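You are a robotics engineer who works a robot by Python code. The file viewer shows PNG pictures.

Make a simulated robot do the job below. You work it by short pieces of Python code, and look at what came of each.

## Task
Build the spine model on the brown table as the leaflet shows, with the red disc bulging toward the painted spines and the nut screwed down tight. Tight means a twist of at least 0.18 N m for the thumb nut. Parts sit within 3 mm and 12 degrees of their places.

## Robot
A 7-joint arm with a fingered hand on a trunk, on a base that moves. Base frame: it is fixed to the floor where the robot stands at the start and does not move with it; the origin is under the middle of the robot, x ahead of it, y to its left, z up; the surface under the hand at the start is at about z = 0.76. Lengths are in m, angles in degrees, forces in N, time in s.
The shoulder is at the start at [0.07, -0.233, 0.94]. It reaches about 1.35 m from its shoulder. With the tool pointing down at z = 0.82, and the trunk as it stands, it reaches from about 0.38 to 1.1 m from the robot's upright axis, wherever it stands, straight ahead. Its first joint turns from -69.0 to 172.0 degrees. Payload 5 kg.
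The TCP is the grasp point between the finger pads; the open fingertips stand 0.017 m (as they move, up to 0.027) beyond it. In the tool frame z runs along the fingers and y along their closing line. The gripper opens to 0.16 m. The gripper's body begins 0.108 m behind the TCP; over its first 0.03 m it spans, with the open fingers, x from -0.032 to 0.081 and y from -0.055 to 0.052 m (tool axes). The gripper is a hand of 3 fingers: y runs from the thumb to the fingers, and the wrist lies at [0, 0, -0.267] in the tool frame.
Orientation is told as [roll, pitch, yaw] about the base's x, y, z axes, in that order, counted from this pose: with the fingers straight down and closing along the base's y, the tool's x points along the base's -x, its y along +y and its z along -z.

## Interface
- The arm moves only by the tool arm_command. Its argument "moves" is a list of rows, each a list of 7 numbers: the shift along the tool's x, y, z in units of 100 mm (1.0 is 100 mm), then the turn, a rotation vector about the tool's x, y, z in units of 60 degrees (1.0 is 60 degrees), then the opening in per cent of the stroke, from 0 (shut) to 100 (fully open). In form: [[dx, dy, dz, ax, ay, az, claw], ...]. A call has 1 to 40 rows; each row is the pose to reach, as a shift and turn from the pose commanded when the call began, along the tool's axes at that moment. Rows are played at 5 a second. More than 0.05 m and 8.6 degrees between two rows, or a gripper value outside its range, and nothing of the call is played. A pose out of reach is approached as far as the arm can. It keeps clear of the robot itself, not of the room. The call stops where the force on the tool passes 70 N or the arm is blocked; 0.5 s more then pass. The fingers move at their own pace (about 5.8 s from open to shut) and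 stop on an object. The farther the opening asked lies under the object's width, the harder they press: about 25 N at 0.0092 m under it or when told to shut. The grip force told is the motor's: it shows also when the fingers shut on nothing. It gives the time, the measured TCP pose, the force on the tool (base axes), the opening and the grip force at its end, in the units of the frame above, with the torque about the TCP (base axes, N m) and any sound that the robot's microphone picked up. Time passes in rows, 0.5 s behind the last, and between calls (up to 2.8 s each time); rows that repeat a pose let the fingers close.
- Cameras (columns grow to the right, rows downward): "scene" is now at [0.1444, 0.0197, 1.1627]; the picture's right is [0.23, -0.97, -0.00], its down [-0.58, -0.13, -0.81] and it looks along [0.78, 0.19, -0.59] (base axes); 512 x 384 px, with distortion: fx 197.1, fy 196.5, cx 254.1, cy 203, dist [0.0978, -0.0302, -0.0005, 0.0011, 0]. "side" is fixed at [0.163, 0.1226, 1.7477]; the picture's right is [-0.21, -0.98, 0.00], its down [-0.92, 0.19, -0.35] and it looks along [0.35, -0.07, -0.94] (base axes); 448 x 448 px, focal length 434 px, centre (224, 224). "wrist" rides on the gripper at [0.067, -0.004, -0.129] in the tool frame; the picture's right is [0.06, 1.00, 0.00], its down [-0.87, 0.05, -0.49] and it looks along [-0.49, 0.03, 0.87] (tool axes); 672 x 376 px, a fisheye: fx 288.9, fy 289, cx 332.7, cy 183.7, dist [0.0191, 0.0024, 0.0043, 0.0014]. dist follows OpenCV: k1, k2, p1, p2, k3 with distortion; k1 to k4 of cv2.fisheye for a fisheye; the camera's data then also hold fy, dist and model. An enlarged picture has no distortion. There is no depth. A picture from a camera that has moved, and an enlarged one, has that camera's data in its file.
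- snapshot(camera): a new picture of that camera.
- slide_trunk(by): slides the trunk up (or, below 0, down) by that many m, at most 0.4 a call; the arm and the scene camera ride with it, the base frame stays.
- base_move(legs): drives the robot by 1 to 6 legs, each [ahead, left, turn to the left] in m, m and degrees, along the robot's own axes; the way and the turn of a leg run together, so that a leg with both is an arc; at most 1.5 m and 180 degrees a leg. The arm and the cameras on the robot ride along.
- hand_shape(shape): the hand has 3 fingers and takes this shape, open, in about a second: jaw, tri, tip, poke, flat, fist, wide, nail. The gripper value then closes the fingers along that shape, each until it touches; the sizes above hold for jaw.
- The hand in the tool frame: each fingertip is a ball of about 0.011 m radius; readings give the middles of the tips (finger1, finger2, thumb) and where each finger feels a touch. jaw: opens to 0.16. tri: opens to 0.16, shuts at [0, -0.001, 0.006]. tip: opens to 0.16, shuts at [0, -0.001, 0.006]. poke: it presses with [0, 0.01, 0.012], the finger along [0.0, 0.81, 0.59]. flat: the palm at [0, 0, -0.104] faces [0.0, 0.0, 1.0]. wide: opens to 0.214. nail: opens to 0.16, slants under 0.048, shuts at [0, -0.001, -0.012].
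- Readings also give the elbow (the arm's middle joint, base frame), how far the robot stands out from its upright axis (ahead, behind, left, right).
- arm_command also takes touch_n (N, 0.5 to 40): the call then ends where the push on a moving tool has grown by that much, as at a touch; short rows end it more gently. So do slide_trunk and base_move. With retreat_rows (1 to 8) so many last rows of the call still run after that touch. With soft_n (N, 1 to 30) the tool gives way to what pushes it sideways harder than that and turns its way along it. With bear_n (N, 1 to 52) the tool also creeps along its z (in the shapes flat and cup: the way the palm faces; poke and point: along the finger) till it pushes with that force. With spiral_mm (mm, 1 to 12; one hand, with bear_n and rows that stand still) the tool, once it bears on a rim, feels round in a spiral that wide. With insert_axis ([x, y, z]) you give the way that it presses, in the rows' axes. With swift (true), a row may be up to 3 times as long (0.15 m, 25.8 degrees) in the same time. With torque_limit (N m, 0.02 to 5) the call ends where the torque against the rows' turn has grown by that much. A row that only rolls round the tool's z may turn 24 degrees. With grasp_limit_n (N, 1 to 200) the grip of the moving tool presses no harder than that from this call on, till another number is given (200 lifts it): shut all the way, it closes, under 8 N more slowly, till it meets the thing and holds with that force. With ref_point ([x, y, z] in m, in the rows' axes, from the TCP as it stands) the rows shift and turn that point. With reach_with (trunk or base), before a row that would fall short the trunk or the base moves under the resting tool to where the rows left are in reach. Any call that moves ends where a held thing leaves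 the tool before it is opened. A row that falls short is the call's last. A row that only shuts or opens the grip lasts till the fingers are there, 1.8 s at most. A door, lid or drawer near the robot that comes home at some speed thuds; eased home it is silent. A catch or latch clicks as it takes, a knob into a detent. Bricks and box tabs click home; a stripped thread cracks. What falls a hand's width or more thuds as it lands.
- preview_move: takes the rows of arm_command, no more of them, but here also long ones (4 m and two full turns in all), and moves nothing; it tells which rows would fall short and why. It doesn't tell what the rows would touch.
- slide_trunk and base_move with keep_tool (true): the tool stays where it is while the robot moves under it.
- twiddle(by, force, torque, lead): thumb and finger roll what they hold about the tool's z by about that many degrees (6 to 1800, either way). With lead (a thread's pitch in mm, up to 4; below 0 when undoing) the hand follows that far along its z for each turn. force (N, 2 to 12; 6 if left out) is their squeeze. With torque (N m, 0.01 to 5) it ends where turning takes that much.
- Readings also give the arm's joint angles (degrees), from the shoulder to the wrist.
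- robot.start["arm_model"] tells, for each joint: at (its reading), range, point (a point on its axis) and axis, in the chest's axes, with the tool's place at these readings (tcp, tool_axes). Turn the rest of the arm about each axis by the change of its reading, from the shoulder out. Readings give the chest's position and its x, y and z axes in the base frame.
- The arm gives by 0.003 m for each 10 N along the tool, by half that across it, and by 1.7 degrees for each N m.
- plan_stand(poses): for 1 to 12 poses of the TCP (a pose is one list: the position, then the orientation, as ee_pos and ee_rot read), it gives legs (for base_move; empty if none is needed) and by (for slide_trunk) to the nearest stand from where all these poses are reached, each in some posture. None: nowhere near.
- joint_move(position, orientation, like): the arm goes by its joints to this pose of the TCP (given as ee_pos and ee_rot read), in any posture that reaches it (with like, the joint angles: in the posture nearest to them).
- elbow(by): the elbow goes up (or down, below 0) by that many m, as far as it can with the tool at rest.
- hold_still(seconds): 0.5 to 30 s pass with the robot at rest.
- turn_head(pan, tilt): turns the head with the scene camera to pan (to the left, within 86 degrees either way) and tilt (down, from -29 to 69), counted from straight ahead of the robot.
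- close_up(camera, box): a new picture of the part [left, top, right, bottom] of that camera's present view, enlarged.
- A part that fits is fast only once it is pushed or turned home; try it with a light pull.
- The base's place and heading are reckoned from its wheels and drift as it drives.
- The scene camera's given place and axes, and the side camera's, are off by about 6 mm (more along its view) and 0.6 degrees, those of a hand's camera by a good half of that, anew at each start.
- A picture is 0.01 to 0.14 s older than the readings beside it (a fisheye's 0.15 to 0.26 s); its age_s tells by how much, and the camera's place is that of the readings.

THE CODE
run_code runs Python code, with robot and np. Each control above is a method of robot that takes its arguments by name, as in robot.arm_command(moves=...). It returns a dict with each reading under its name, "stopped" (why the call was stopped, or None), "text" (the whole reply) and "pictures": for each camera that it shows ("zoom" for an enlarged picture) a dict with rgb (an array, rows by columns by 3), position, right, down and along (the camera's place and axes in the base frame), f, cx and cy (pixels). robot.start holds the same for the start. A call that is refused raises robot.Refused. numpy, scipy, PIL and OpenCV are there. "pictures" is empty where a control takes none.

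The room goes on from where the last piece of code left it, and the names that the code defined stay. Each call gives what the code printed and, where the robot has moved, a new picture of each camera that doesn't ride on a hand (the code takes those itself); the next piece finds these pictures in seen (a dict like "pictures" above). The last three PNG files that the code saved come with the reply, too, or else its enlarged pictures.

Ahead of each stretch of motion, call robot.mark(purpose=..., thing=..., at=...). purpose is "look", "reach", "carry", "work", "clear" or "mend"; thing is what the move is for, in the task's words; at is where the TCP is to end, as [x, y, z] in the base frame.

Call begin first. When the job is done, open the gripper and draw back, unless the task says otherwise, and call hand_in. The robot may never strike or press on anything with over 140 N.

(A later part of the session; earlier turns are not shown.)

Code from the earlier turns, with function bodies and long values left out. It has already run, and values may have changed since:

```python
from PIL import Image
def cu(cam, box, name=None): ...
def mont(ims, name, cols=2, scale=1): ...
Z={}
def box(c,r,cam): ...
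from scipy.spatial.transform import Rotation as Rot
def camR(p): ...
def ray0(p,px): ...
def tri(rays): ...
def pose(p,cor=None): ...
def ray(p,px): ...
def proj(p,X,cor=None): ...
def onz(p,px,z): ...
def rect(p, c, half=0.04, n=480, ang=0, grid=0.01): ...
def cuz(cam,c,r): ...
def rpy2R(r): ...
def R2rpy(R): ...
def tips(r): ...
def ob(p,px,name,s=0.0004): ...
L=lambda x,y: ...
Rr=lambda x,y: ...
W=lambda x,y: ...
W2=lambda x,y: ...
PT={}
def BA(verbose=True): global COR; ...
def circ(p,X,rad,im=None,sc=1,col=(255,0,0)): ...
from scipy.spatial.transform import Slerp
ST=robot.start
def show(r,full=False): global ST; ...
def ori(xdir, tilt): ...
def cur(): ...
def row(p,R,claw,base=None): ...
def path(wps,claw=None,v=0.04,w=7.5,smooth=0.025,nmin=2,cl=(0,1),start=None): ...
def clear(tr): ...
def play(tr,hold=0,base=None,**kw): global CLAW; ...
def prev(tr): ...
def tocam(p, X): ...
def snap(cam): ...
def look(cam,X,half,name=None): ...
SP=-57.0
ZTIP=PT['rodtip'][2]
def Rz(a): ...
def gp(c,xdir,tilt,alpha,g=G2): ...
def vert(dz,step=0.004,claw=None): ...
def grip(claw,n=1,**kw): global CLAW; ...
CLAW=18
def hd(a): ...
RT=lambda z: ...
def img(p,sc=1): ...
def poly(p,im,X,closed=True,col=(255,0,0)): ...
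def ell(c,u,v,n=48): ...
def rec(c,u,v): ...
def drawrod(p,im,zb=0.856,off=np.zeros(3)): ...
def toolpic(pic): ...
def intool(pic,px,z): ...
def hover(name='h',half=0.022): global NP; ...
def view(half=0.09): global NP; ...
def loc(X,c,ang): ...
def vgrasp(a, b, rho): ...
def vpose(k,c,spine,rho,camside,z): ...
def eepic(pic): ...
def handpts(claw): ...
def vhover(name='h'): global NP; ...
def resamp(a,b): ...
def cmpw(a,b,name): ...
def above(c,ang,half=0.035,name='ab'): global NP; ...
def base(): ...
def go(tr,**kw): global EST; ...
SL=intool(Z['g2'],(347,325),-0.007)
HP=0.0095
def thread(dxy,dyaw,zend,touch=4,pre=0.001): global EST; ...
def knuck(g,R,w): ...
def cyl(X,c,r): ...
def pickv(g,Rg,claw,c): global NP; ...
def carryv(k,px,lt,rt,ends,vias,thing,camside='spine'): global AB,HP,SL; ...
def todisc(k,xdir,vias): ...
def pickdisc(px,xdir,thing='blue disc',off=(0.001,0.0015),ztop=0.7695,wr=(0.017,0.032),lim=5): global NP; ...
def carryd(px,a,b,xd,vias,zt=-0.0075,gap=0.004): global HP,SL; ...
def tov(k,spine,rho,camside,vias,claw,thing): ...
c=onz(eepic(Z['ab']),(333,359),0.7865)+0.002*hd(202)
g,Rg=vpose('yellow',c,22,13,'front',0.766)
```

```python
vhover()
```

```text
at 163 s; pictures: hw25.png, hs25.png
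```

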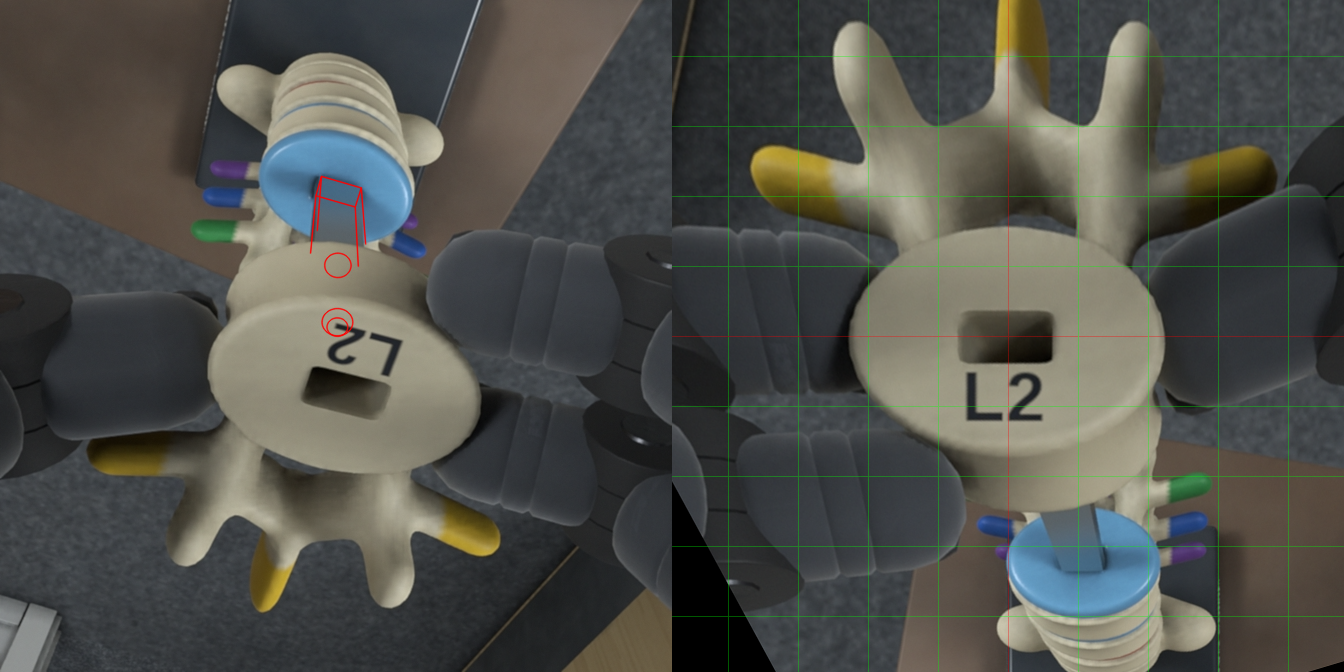

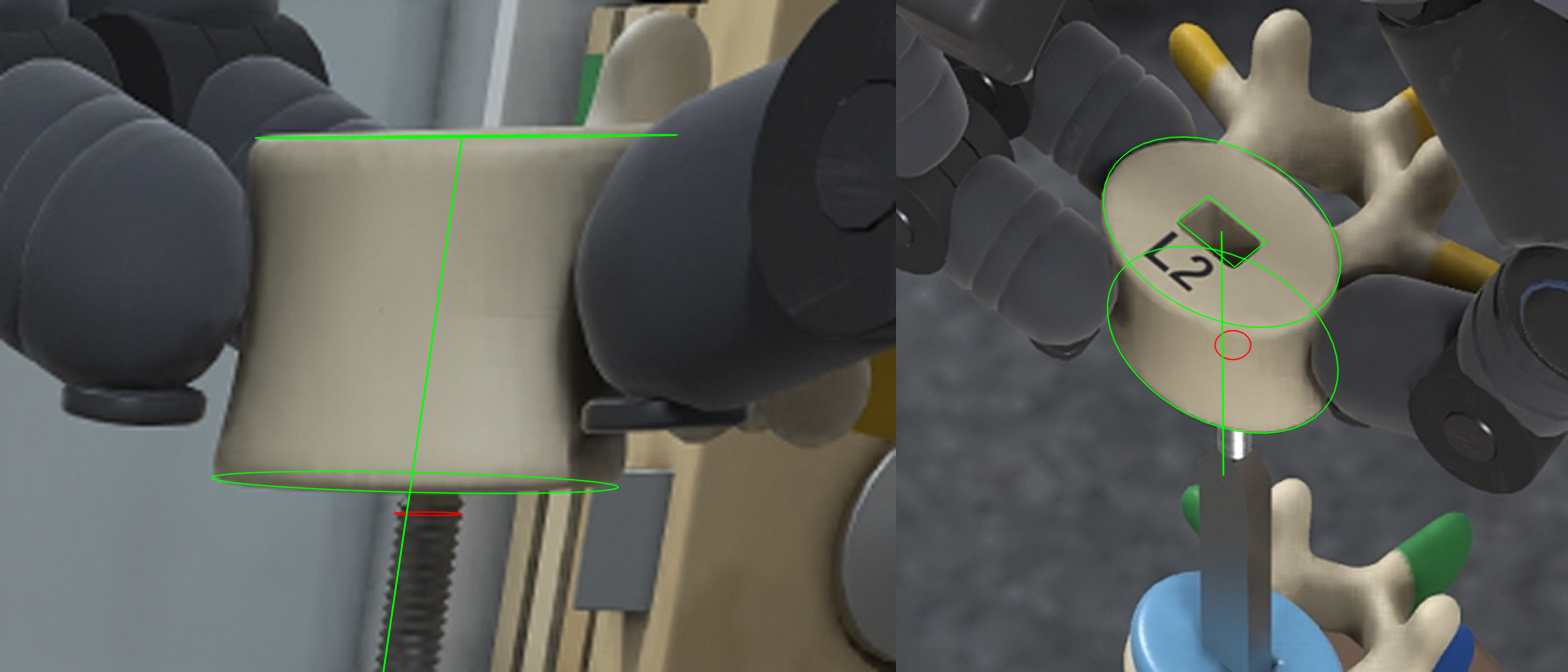

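```python
thread(np.array([0.0004,-0.0013,0]),0,0.975,touch=6,pre=-0.001)
if abs(ST['ee_pos'][2]-0.975)<0.004:
    robot.mark(purpose='clear',thing='yellow vertebra',at=list(cur()[0]+[0,0,0.11]))
    grip(30,1)
    a=look('scene',RT(0.97),0.06);b=look('side',PT['b4'],0.04)
    mont([img(a,1.5),rect(b,PT['b4'],0.036,576,32)],'c13.png',cols=2)
else: vhover()
```

```text
t 167.5 pos [0.7388, -0.0012, 0.9745] rot [0.3, 0.2, -43.9] F [-0.7, 0.5, -0.2] T [-0.01, 0.02, 0.01] w 0.0321 g 6.5 stop None 
  q [150.6, 7.4, -130.2, 85.5, -69.3, 61.4, 111.4] tips [[0.0146, 0.0236, -0.0113], [-0.0148, 0.028, -0.0114], [-0.0004, -0.0297, -0.0125]]
  | touch: [[0.0104, 0.0185, -0.0065], [-0.0088, 0.0209, -0.0072], [-0.0002, -0.0213, -0.0133]]
  | joints allow a turn about the tool's z of: [60.0, -300.0]
t 168.5 pos [0.7389, -0.0014, 0.9749] rot [0.3, 0.2, -43.9] F [-0.2, -0.8, 0.7] T [0.0, 0.0, 0.01] w 0.0481 g 0.1 stop None 
  q [150.6, 7.4, -130.2, 85.5, -69.3, 61.4, 111.3] tips [[0.016, 0.0343, -0.012], [-0.0149, 0.0347, -0.0113], [0.0005, -0.0357, -0.0129]]
  | mean force: [-0.34, 0.32, -0.09]
  | joints allow a turn about the tool's z of: [60.0, -300.0]
at 169 s; pictures: scene, side, c13.png
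```

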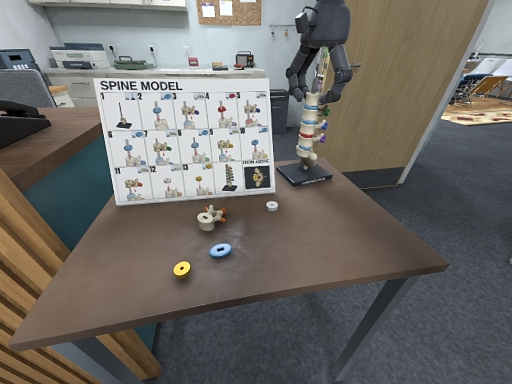

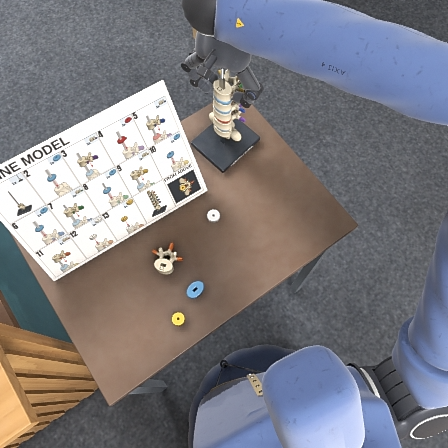

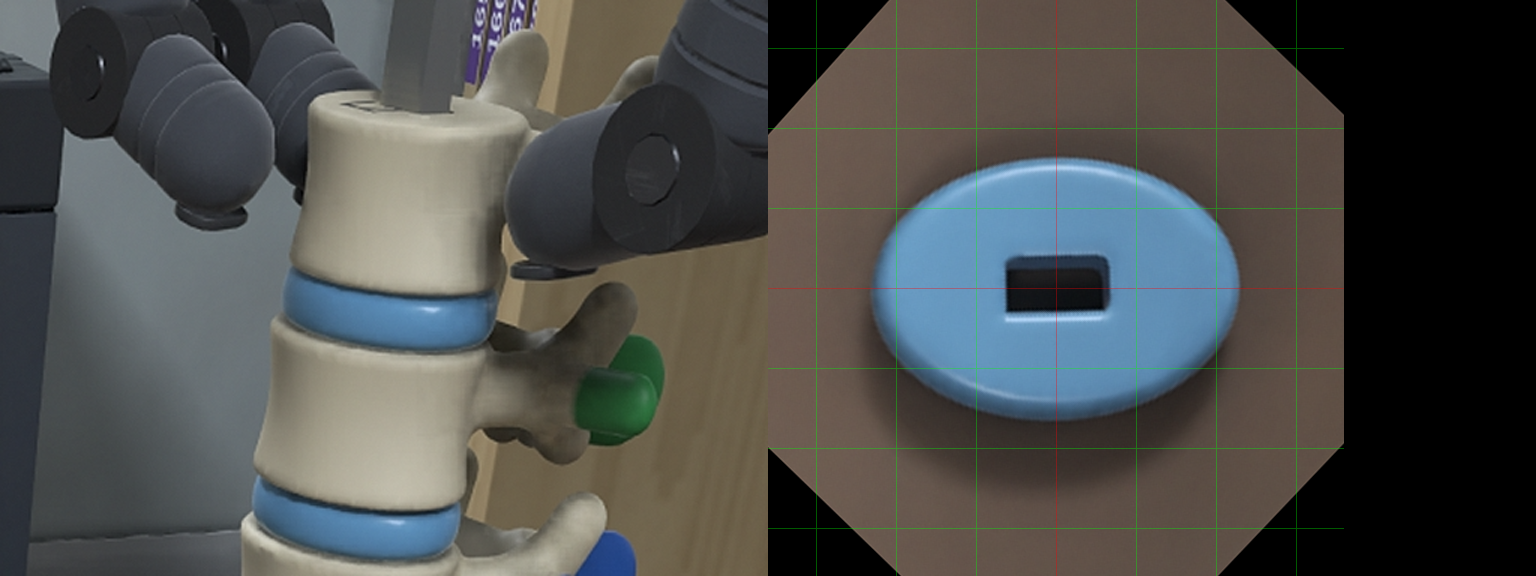

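```python
o,d=ray(toolpic(Z['w11']),(53,238));kt=o+d*(0.014-o[0])/d[0]
o,d=ray(toolpic(Z['w11']),(113,238));ke=o+d*(0.0135-o[0])/d[0];print('thumb knuckle',kt,ke,np.linalg.norm(kt-ke))
b=look('side',(PT['b4']+PT['orange'])/2,0.1)
cc=np.r_[PT['b4'][:2],0.786]
Image.fromarray(rect(b,cc+0.04*hd(32),0.08,800,32)).save('c14.png')
E=ell(PT['orange'],hd(-29)*0.015,hd(61)*0.0215,200)
for w in (0.041,0.037):
    Rg=ori(302,0);g=np.r_[PT['b4'][:2],0.76]+Rg@[0.001,0.0015,0];k=g+Rg@[0,kt[1]-(w-0.0408)/2-0.0015,kt[2]]
    print(w,k,np.linalg.norm((E-k)[:,:2],axis=1).min())
```

```text
thumb knuckle [ 0.014  -0.0533 -0.0255] [ 0.0135 -0.0425 -0.0231] 0.01111357243295762
0.041 [0.4241 0.1687 0.7855] 0.018381818188337732
0.037 [0.4224 0.1676 0.7855] 0.020234252853600414
at 169 s; pictures: c14.png
```

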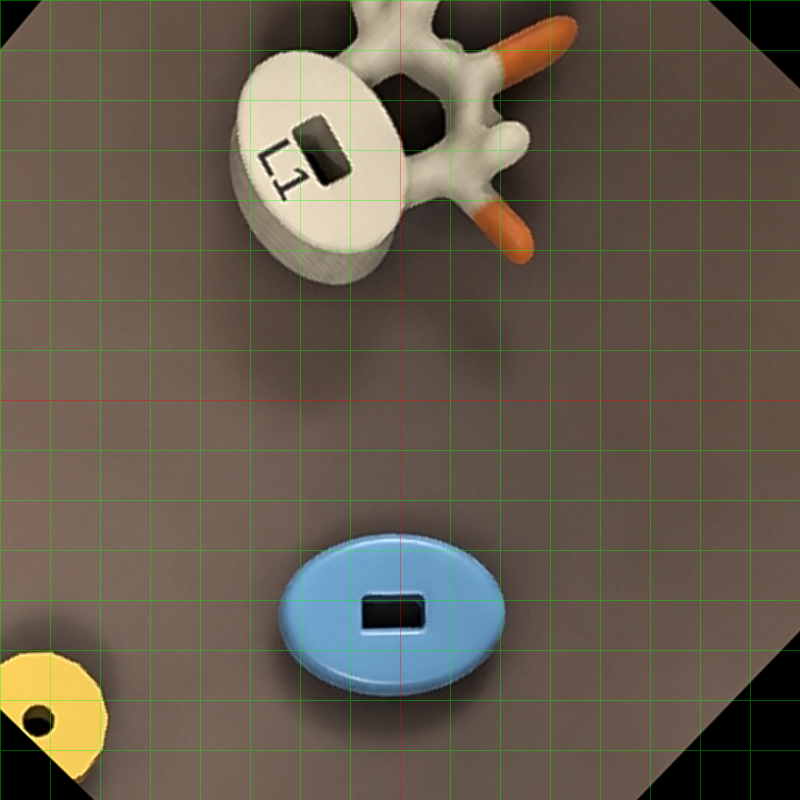

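```python
Rg=ori(302.3,0);g=np.r_[PT['b4'][:2],0.815]+Rg@[0.001,0.002,0]
p,R=base()
tr=path([(p+[0,0,0.05],R),(p+[-0.003,0,0.108],R),((0.63,0.0,1.08),ori(185,0)),(g+[0.01,-0.005,0.04],ori(298,0)),(g,Rg)],claw=24,v=0.04,w=8.2,smooth=0.014,start=base(),cl=(0.5,0.9))
if prev(tr) and clear(tr).min()>0.003:
    robot.mark(purpose='reach',thing='blue disc',at=[g[0],g[1],0.761])
    go(tr);print(g);above(PT['b4'],302,0.0336)
    print(robot.preview_move(moves=[[0,0,0.6,0,0,0,26]])['text'])
```

```text
25 rows; clear rod/leaflet/table [0.0183 0.048  0.055 ] reach ok
t 174.0 pos [0.3762, 0.1393, 0.8147] rot [-0.1, 0.1, 122.4] F [-0.3, -0.5, 0.4] T [-0.01, 0.01, 0.01] w 0.0388 g 0.1 stop None 
  q [150.6, 9.0, -100.8, 128.1, -46.0, 44.6, 9.2] tips [[0.0153, 0.0298, -0.0096], [-0.0153, 0.0295, -0.0123], [0.0001, -0.0308, -0.0134]]
  | joints allow a turn about the tool's z of: [160.0, -180.0]
[0.3772 0.1393 0.815 ]
every row is in reach
fingertips at the last pose, as now bent (base frame): [[0.36, 0.11, 0.765], [0.344, 0.136, 0.766], [0.404, 0.156, 0.767]]
at 174 s; pictures: scene, side, ab26.png
```

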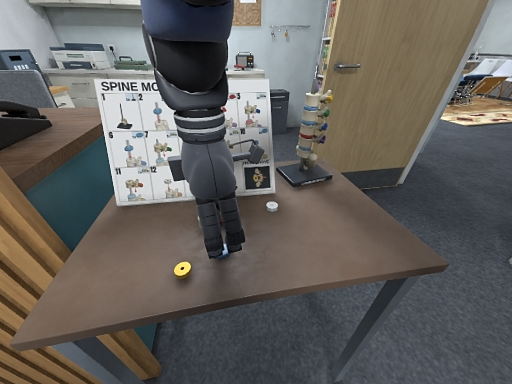

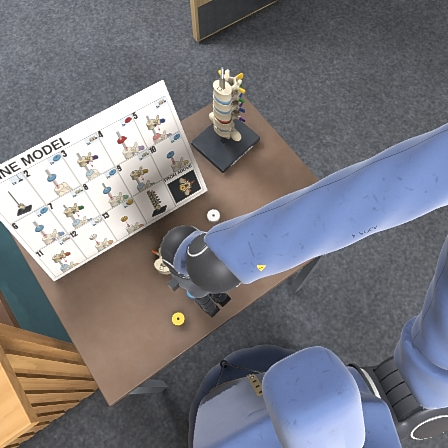

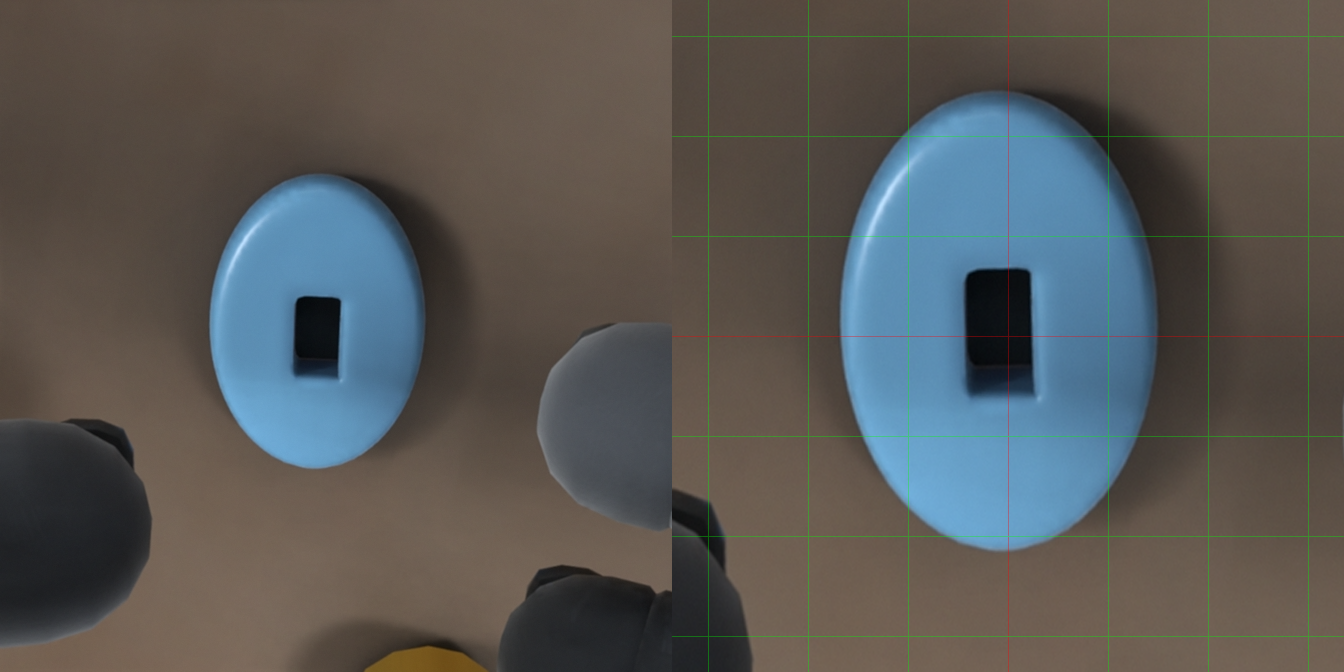

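```python
ZS=0.997
pickdisc((317,338),303.2,off=(0.0008,0.0018))
```

```text
target [0.3779 0.1402 0.7695]
t 175.6 pos [0.3791, 0.1395, 0.7631] rot [0.0, 0.0, 122.9] F [0.8, -0.1, 0.8] T [0.02, 0.01, -0.01] w 0.0388 g 0.1 stop None 
  q [147.6, 6.8, -102.7, 130.5, -44.5, 38.6, 10.5] tips [[0.0153, 0.0298, -0.0096], [-0.0153, 0.0295, -0.0123], [0.0001, -0.0308, -0.0134]]
  | joints allow a turn about the tool's z of: [160.0, -180.0]
t 176.4 pos [0.3783, 0.1399, 0.7603] rot [0.0, 0.0, 122.9] F [0.3, -0.6, -0.5] T [0.02, 0.01, 0.03] w 0.0388 g 0.0 stop None 
  q [147.3, 6.7, -102.8, 130.7, -44.5, 38.2, 10.6] tips [[0.0153, 0.0298, -0.0096], [-0.0153, 0.0295, -0.0123], [0.0001, -0.0308, -0.0134]]
  | mean force: [0.05, 0.07, -0.08]
  | joints allow a turn about the tool's z of: [160.0, -180.0]
t 178.8 pos [0.378, 0.1395, 0.76] rot [0.0, 0.0, 122.9] F [0.1, 0.1, 3.5] T [0.0, 0.0, -0.03] w 0.0232 g 5.0 stop None 
  q [147.3, 6.8, -102.8, 130.8, -44.5, 38.1, 10.6] tips [[0.0144, 0.0193, -0.0121], [-0.0148, 0.0204, -0.0116], [0.0, -0.0265, -0.0137]]
  | mean force: [-0.12, -0.42, 3.14]
  | touch: [[0.0117, 0.0122, -0.0076], [-0.0099, 0.013, -0.007], [-0.0012, -0.0177, -0.0093]]
  | joints allow a turn about the tool's z of: [160.0, -180.0]
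t 180.2 pos [0.3777, 0.1396, 0.791] rot [0.0, 0.0, 122.9] F [-0.6, -0.5, -0.5] T [0.04, 0.0, -0.03] w 0.0208 g 5.0 stop None 
  q [148.9, 8.2, -101.4, 129.3, -45.7, 41.8, 9.5] tips [[0.0152, 0.0195, -0.0105], [-0.0156, 0.0202, -0.0109], [0.0002, -0.0244, -0.0122]]
  | touch: [[0.0094, 0.0131, -0.0017], [-0.0087, 0.0135, -0.0017], [-0.0011, -0.0184, -0.002]]
  | joints allow a turn about the tool's z of: [160.0, -180.0]
at 180 s; pictures: scene, side, g27.png
```

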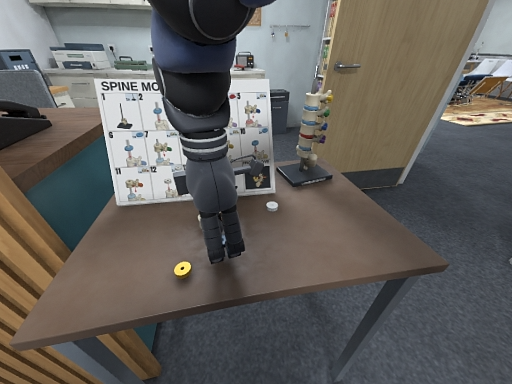

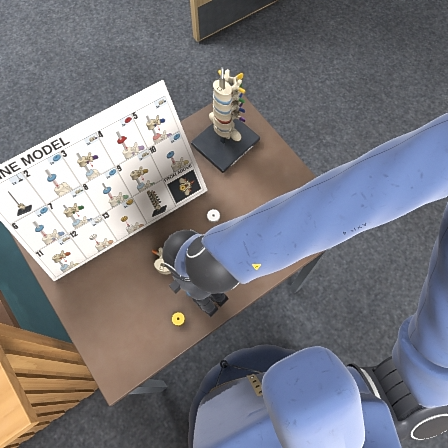

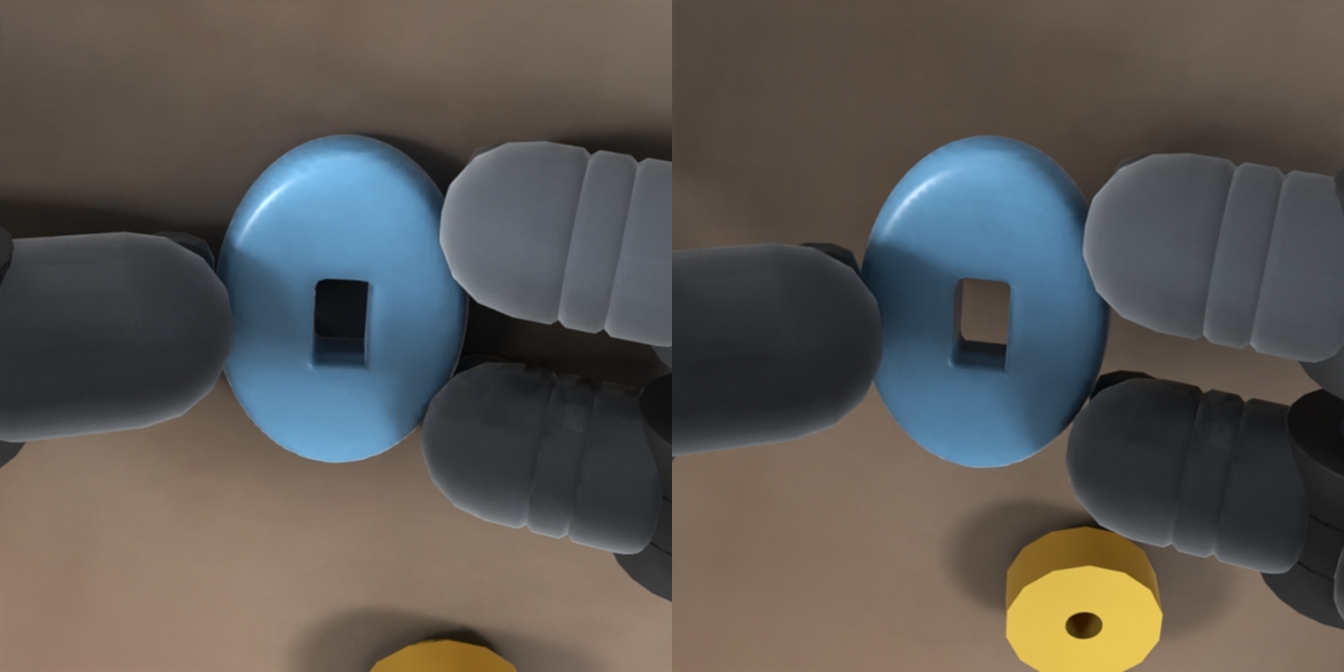

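```python
def settle(tgt,R,n=(0.004,0.002,0.001,0)): return [(tgt+[0,0,d],R,CLAW) for d in n]
def carryd(px,a,b,xd,vias,zt=-0.0075,gap=0.004):
    global SL,HP
    SL=intool(Z['g2'],px,zt)
    u=intool(Z['g2'],a,zt)-intool(Z['g2'],b,zt);ya=-np.degrees(np.arctan2(u[1],u[0]));print(SL,ya)
    Rv=ori(xd-ya,0);HP=0.0095
    tgt=RT(ZTIP+HP+gap)-Rv@SL
    p,R=base();sl=Slerp([0,1],Rot.from_matrix([R,Rv]))
    tr=path([(q,sl(a).as_matrix()) for q,a in vias]+[(tgt+[0,0,0.028],Rv),(tgt+[0,0,0.009],Rv)],v=0.034,smooth=0.016,start=base())+settle(tgt,Rv)
    if prev(tr) and clear(tr).min()>0.004:
        go(tr);print(tgt);hover()
p,R=base()
carryd((311,325),(312,279),(307,371),213,[(p+[0.01,-0.005,0.06],0.05),((0.62,0.0,1.085),0.9)],zt=-0.007,gap=0.0035)
```

```text
[-0.0003 -0.002  -0.007 ] 0.17163076275527206
22 rows; clear rod/leaflet/table [0.0084 0.0849 0.0433] reach ok
t 185.0 pos [0.7406, 0.0036, 1.0606] rot [0.0, 0.3, 33.1] F [0.7, 0.1, -0.8] T [0.0, -0.01, 0.02] w 0.0208 g 4.8 stop None 
  q [156.1, -1.2, -140.4, 74.9, -73.8, 75.2, 21.3] tips [[0.0152, 0.0195, -0.0105], [-0.0153, 0.0198, -0.012], [0.0002, -0.0244, -0.0122]]
  | touch: [[0.0092, 0.0123, -0.0013], [-0.0085, 0.0128, -0.0021], [-0.0007, -0.0178, -0.0015]]
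  | joints allow a turn about the tool's z of: [150.0, -210.0]
[0.7379 0.0031 1.0614]
at 185 s; pictures: scene, side, h28.png, hd28.png
```

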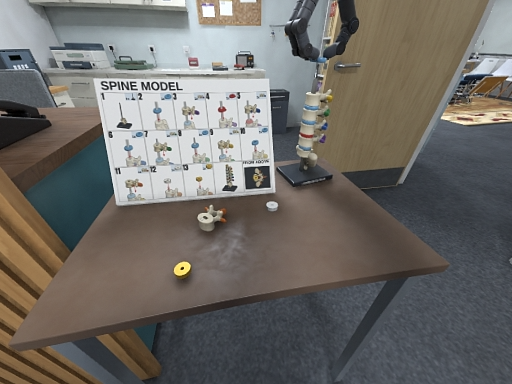

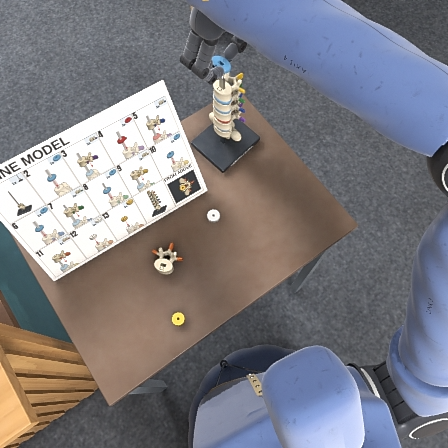

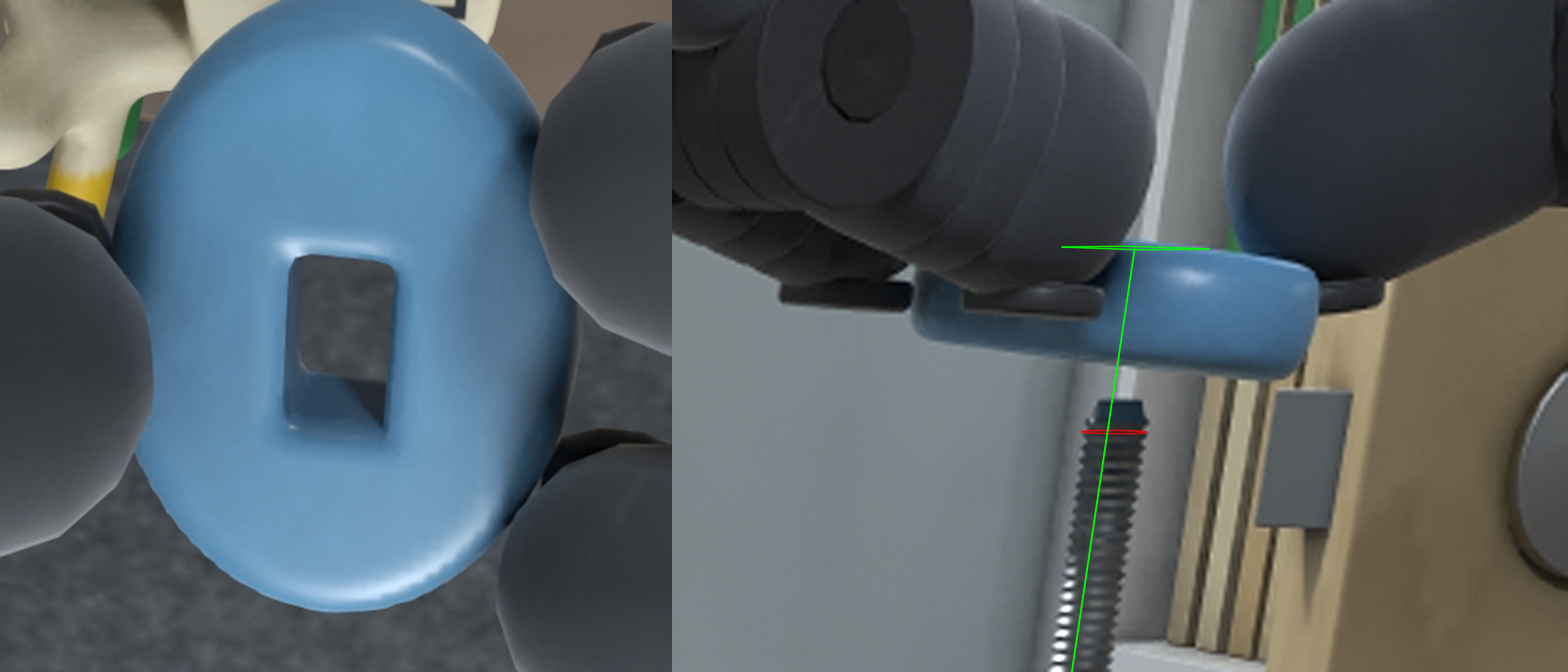

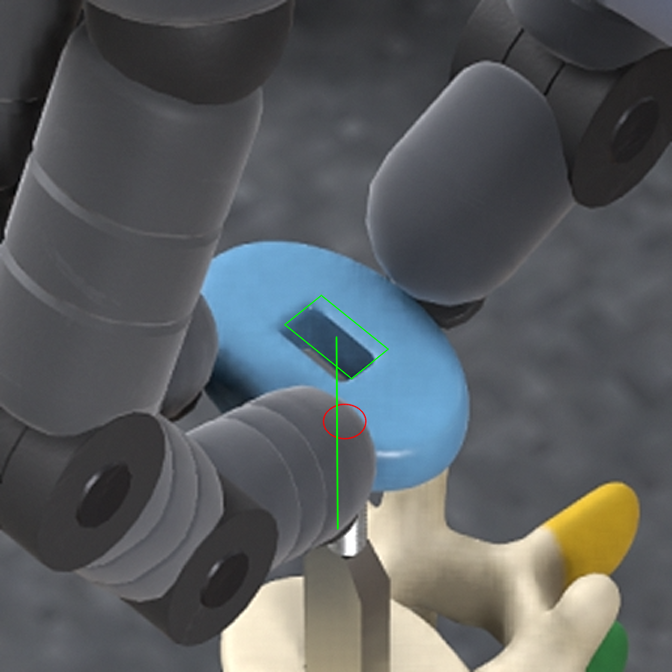

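```python
a=look('wrist',RT(0.99),0.045,'hw2');e=eepic(a)
im=drawrod(e,img(a),0.997);poly(e,im,ell(RT(0.9965),hd(SP)*0.0158,hd(SP+90)*0.0224));poly(e,im,ell(RT(0.9615),hd(SP)*0.0165,hd(SP+90)*0.0233))
b=look('scene',RT(0.995),0.03)
mont([im,drawrod(b,img(b,1.6),0.997)],'c15.png',cols=2)
p,R=cur();d=p+R@SL-RT(0);print(d@hd(33),d@hd(303))
```

```text
0.0025808753805183974 0.0010279977808246488
at 185 s; pictures: c15.png
```

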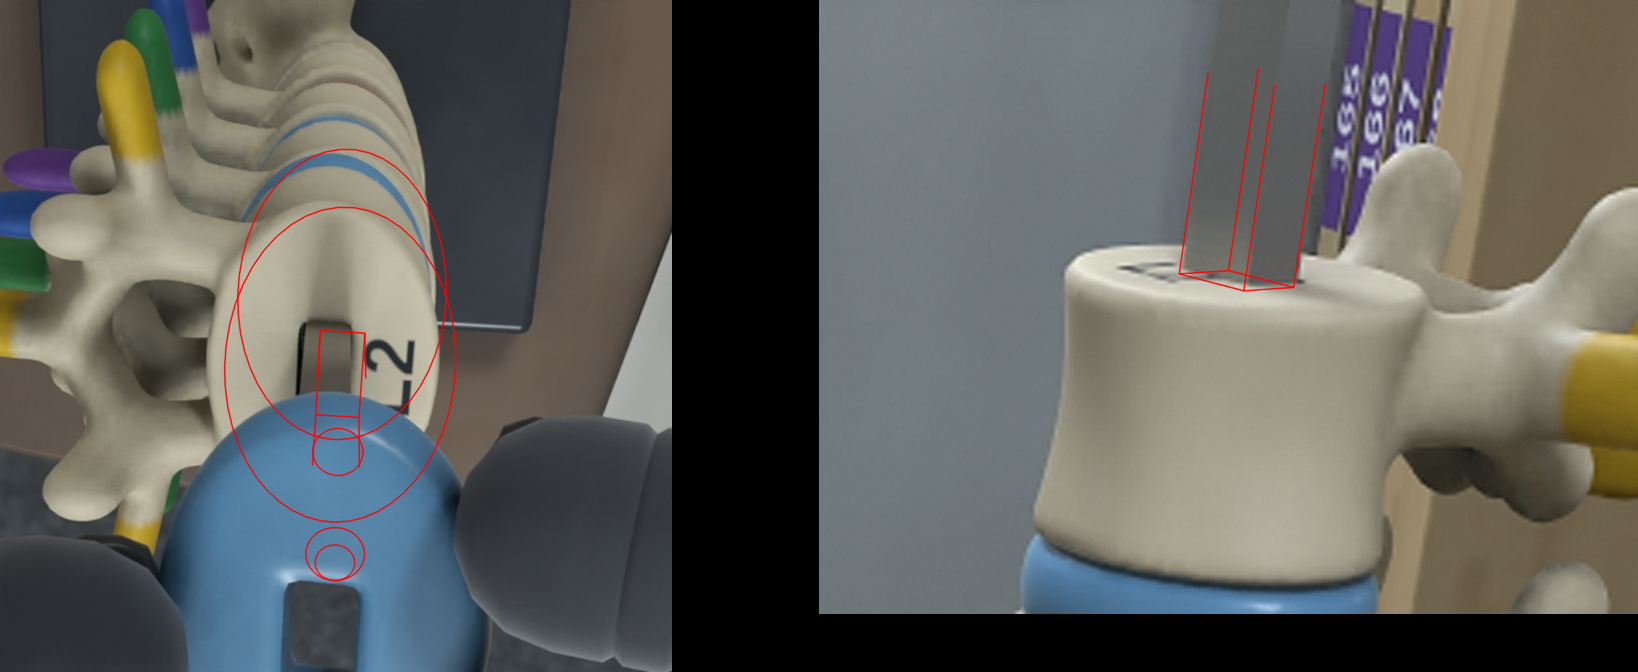

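```python
def thread(dxy,dyaw,zend,touch=4,pre=0.001,tilt=np.zeros(3),step=0.005):
    p,R=base();zend+=p[2]-cur()[0][2];c=p+R@SL;R2=Rot.from_rotvec(np.radians(tilt)).as_matrix()@Rz(dyaw)@R;q=c+dxy-R2@SL
    zs=[p[2]-pre,p[2]-pre-0.0015]+list(np.linspace(p[2]-pre-0.0015,zend,int(np.ceil((p[2]-pre-0.0015-zend)/step))+1)[1:])
    return go([(np.r_[q[:2],z],R2,CLAW) for z in zs],touch_n=touch)
thread(-0.0022*hd(33)+0.0003*hd(303),0,1.001,touch=5,pre=0,tilt=4*hd(185))
if abs(ST['ee_pos'][2]-1.001)<0.004:
    robot.mark(purpose='clear',thing='blue disc',at=list(cur()[0]+[0,0,0.04]+0.07*hd(213)))
    grip(22,1)
    a=look('scene',RT(0.99),0.06);b=look('side',PT['orange'],0.07)
    mont([img(a,1.5),rect(b,PT['orange'],0.06,576,-29)],'c16.png',cols=2)
else: hover()
```

```text
t 188.2 pos [0.7371, 0.0037, 1.0001] rot [-3.6, 2.2, 33.0] F [-0.5, -0.7, 0.7] T [-0.02, 0.03, 0.0] w 0.0208 g 5.4 stop None 
  q [153.3, 1.4, -135.1, 81.3, -73.2, 66.1, 27.6] tips [[0.0152, 0.0195, -0.0105], [-0.0153, 0.0198, -0.012], [0.0003, -0.0249, -0.0132]]
  | touch: [[0.0093, 0.0125, -0.0011], [-0.0092, 0.0131, -0.0023], [-0.0008, -0.0181, -0.002]]
  | joints allow a turn about the tool's z of: [150.0, -210.0]
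t 189.4 pos [0.7369, 0.0037, 1.0] rot [-3.6, 2.2, 33.0] F [1.0, 0.2, 0.6] T [0.02, -0.01, 0.0] w 0.0339 g 0.1 stop None 
  q [153.3, 1.4, -135.1, 81.4, -73.2, 66.1, 27.6] tips [[0.0143, 0.0278, -0.0109], [-0.0156, 0.0282, -0.012], [-0.0006, -0.0291, -0.0134]]
  | mean force: [-0.08, -0.21, 0.12]
  | joints allow a turn about the tool's z of: [150.0, -210.0]
at 189 s; pictures: scene, side, c16.png
```

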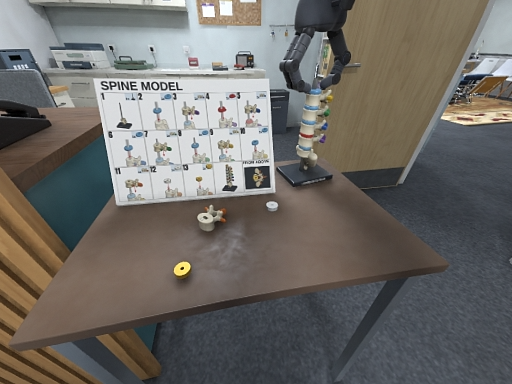

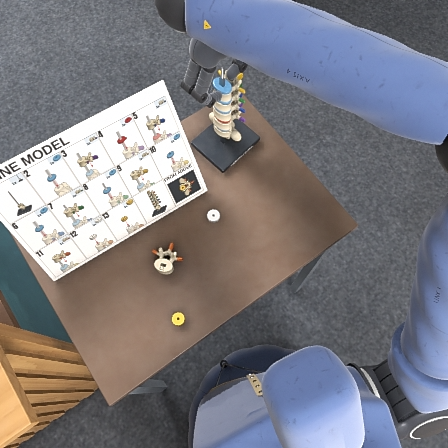

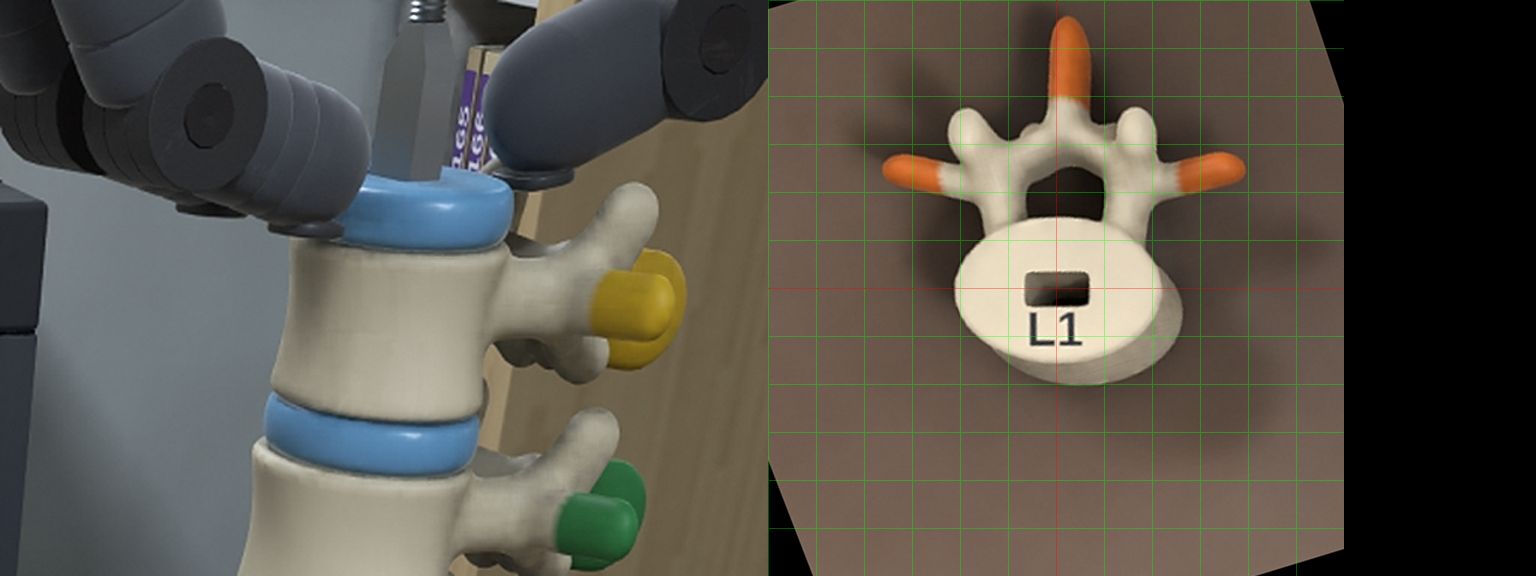

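```python
p,R=base()
tov('orange',-28.8,12,'front',[(p+[0,0,0.045],0),(p+0.09*hd(205)+[0,0,0.06],0.05),((0.53,0.07,0.97),0.6)],28,'orange vertebra')
print(robot.preview_move(moves=[[0,0,0.62,0,0,0,26]])['text'])
```

```text
16 rows; clear rod/leaflet/table [0.0078 0.0566 0.065 ] reach ok
t 193.2 pos [0.447, 0.2013, 0.8255] rot [0.2, 0.0, -16.9] F [-0.2, -0.1, -0.7] T [0.02, 0.03, 0.01] w 0.0427 g 0.1 stop None 
  q [139.2, 4.4, -94.7, 115.8, -63.7, 42.7, 136.7] tips [[0.015, 0.0328, -0.0109], [-0.0148, 0.0332, -0.0108], [0.0003, -0.0338, -0.0133]]
  | joints allow a turn about the tool's z of: [40.0, -320.0]
[0.4471 0.1989 0.825 ]
every row is in reach
fingertips at the last pose, as now bent (base frame): [[0.443, 0.235, 0.773], [0.472, 0.226, 0.773], [0.438, 0.166, 0.775]]
at 193 s; pictures: scene, side, ab29.png
```

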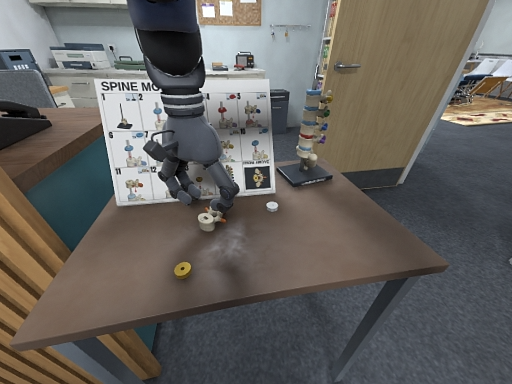

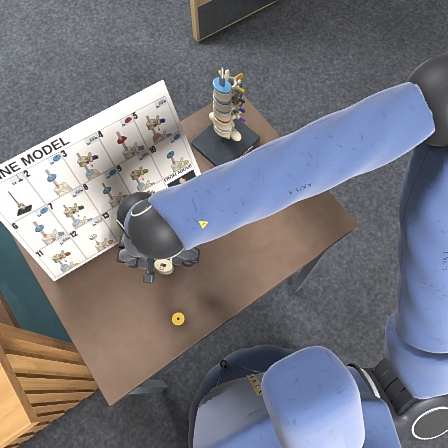

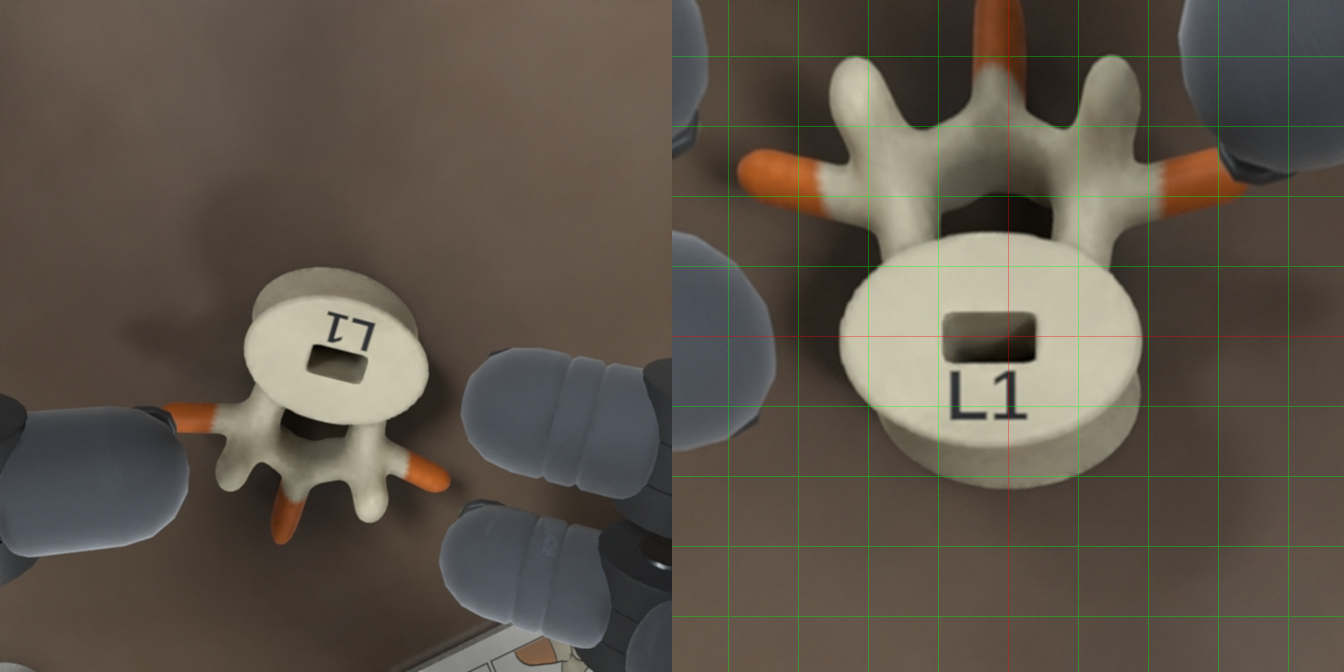

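```python
c=onz(eepic(Z['ab']),(337,364),0.7865)+0.002*hd(151);print(c,PT['orange'])
g,Rg=vpose('orange',c,-28.8,12,'front',0.766)
pickv(g,Rg,28,c)
```

```text
[0.4456 0.2054 0.7865] [0.446 0.202 0.787]
t 194.8 pos [0.4476, 0.2017, 0.7646] rot [0.2, 0.0, -16.9] F [-0.9, 0.6, 0.5] T [0.01, -0.03, -0.02] w 0.0427 g 0.0 stop None 
  q [135.2, 3.0, -96.5, 118.4, -61.9, 36.9, 139.3] tips [[0.015, 0.0328, -0.0109], [-0.0148, 0.0332, -0.0108], [0.0003, -0.0338, -0.0133]]
  | joints allow a turn about the tool's z of: [30.0, -320.0]
[0.4467 0.2023 0.766 ]
t 196.3 pos [0.4477, 0.2018, 0.7647] rot [0.2, 0.0, -16.9] F [-0.5, 0.3, 0.1] T [-0.01, 0.0, 0.0] w 0.0322 g 8.1 stop None 
  q [135.2, 3.0, -96.5, 118.4, -61.9, 36.9, 139.3] tips [[0.015, 0.0252, -0.012], [-0.0145, 0.0274, -0.0117], [0.0, -0.0293, -0.0137]]
  | mean force: [-0.09, 0.24, -0.11]
  | touch: [[0.0096, 0.0181, -0.0077], [-0.009, 0.0212, -0.0106], [0.0021, -0.0191, -0.0139]]
  | joints allow a turn about the tool's z of: [30.0, -320.0]
at 196 s; pictures: scene, side, g30.png
```

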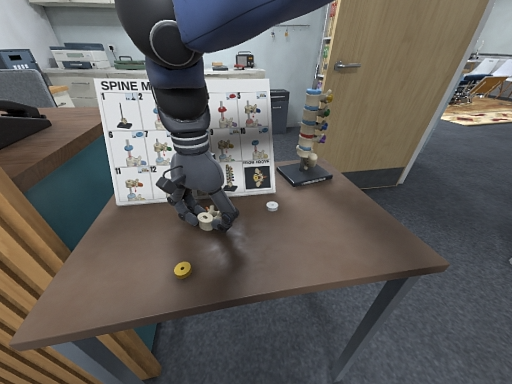

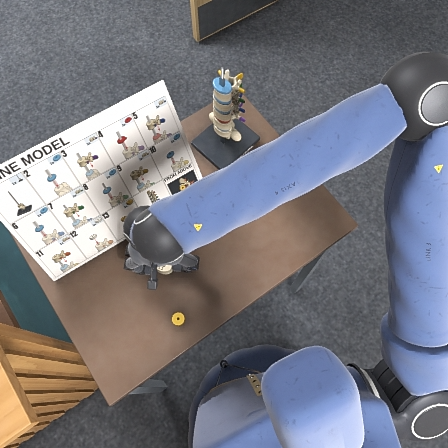

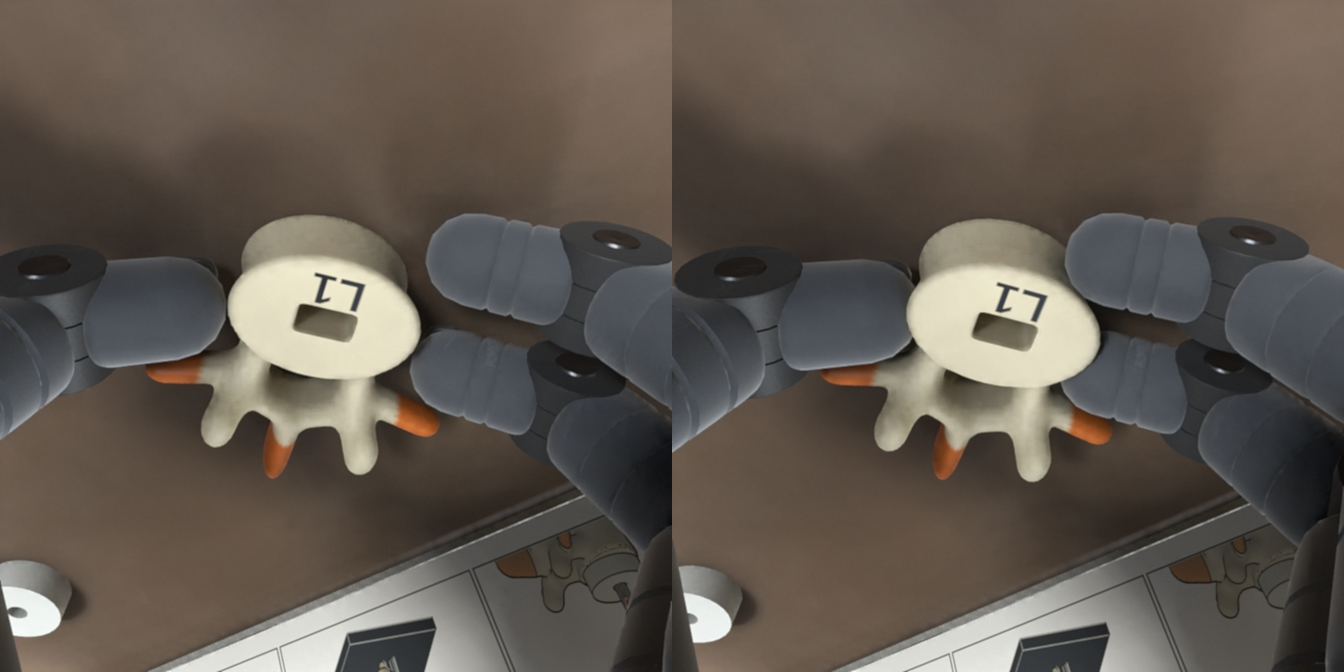

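```python
ZS=1.006
carryv('orange',(333,332),(150,374),(439,437),((235,308),(427,350)),[((0.51,0.11,0.99),0.45),((0.63,0.02,1.087),0.9)],'orange vertebra','front')
```

```text
[ 0.001   0.0018 -0.0229] -0.023400295437644124 -12.254723442390075
17 rows; clear rod/leaflet/table [0.0144 0.0642 0.0176] reach ok
t 200.2 pos [0.7409, -0.0009, 1.0665] rot [-0.3, -0.2, -44.6] F [-1.0, 0.6, -0.3] T [0.01, 0.01, -0.01] w 0.0313 g 10.2 stop None 
  q [157.5, -1.7, -142.8, 75.6, -69.8, 76.7, 100.8] tips [[0.0159, 0.0247, -0.0108], [-0.0145, 0.0274, -0.0117], [0.0004, -0.0276, -0.0139]]
  | touch: [[0.0092, 0.0182, -0.0059], [-0.009, 0.0209, -0.0091], [0.0007, -0.0189, -0.0132]]
  | joints allow a turn about the tool's z of: [80.0, -280.0]
[ 0.7388 -0.0004  1.0661]
at 200 s; pictures: scene, side, hw31.png, hs31.png
```

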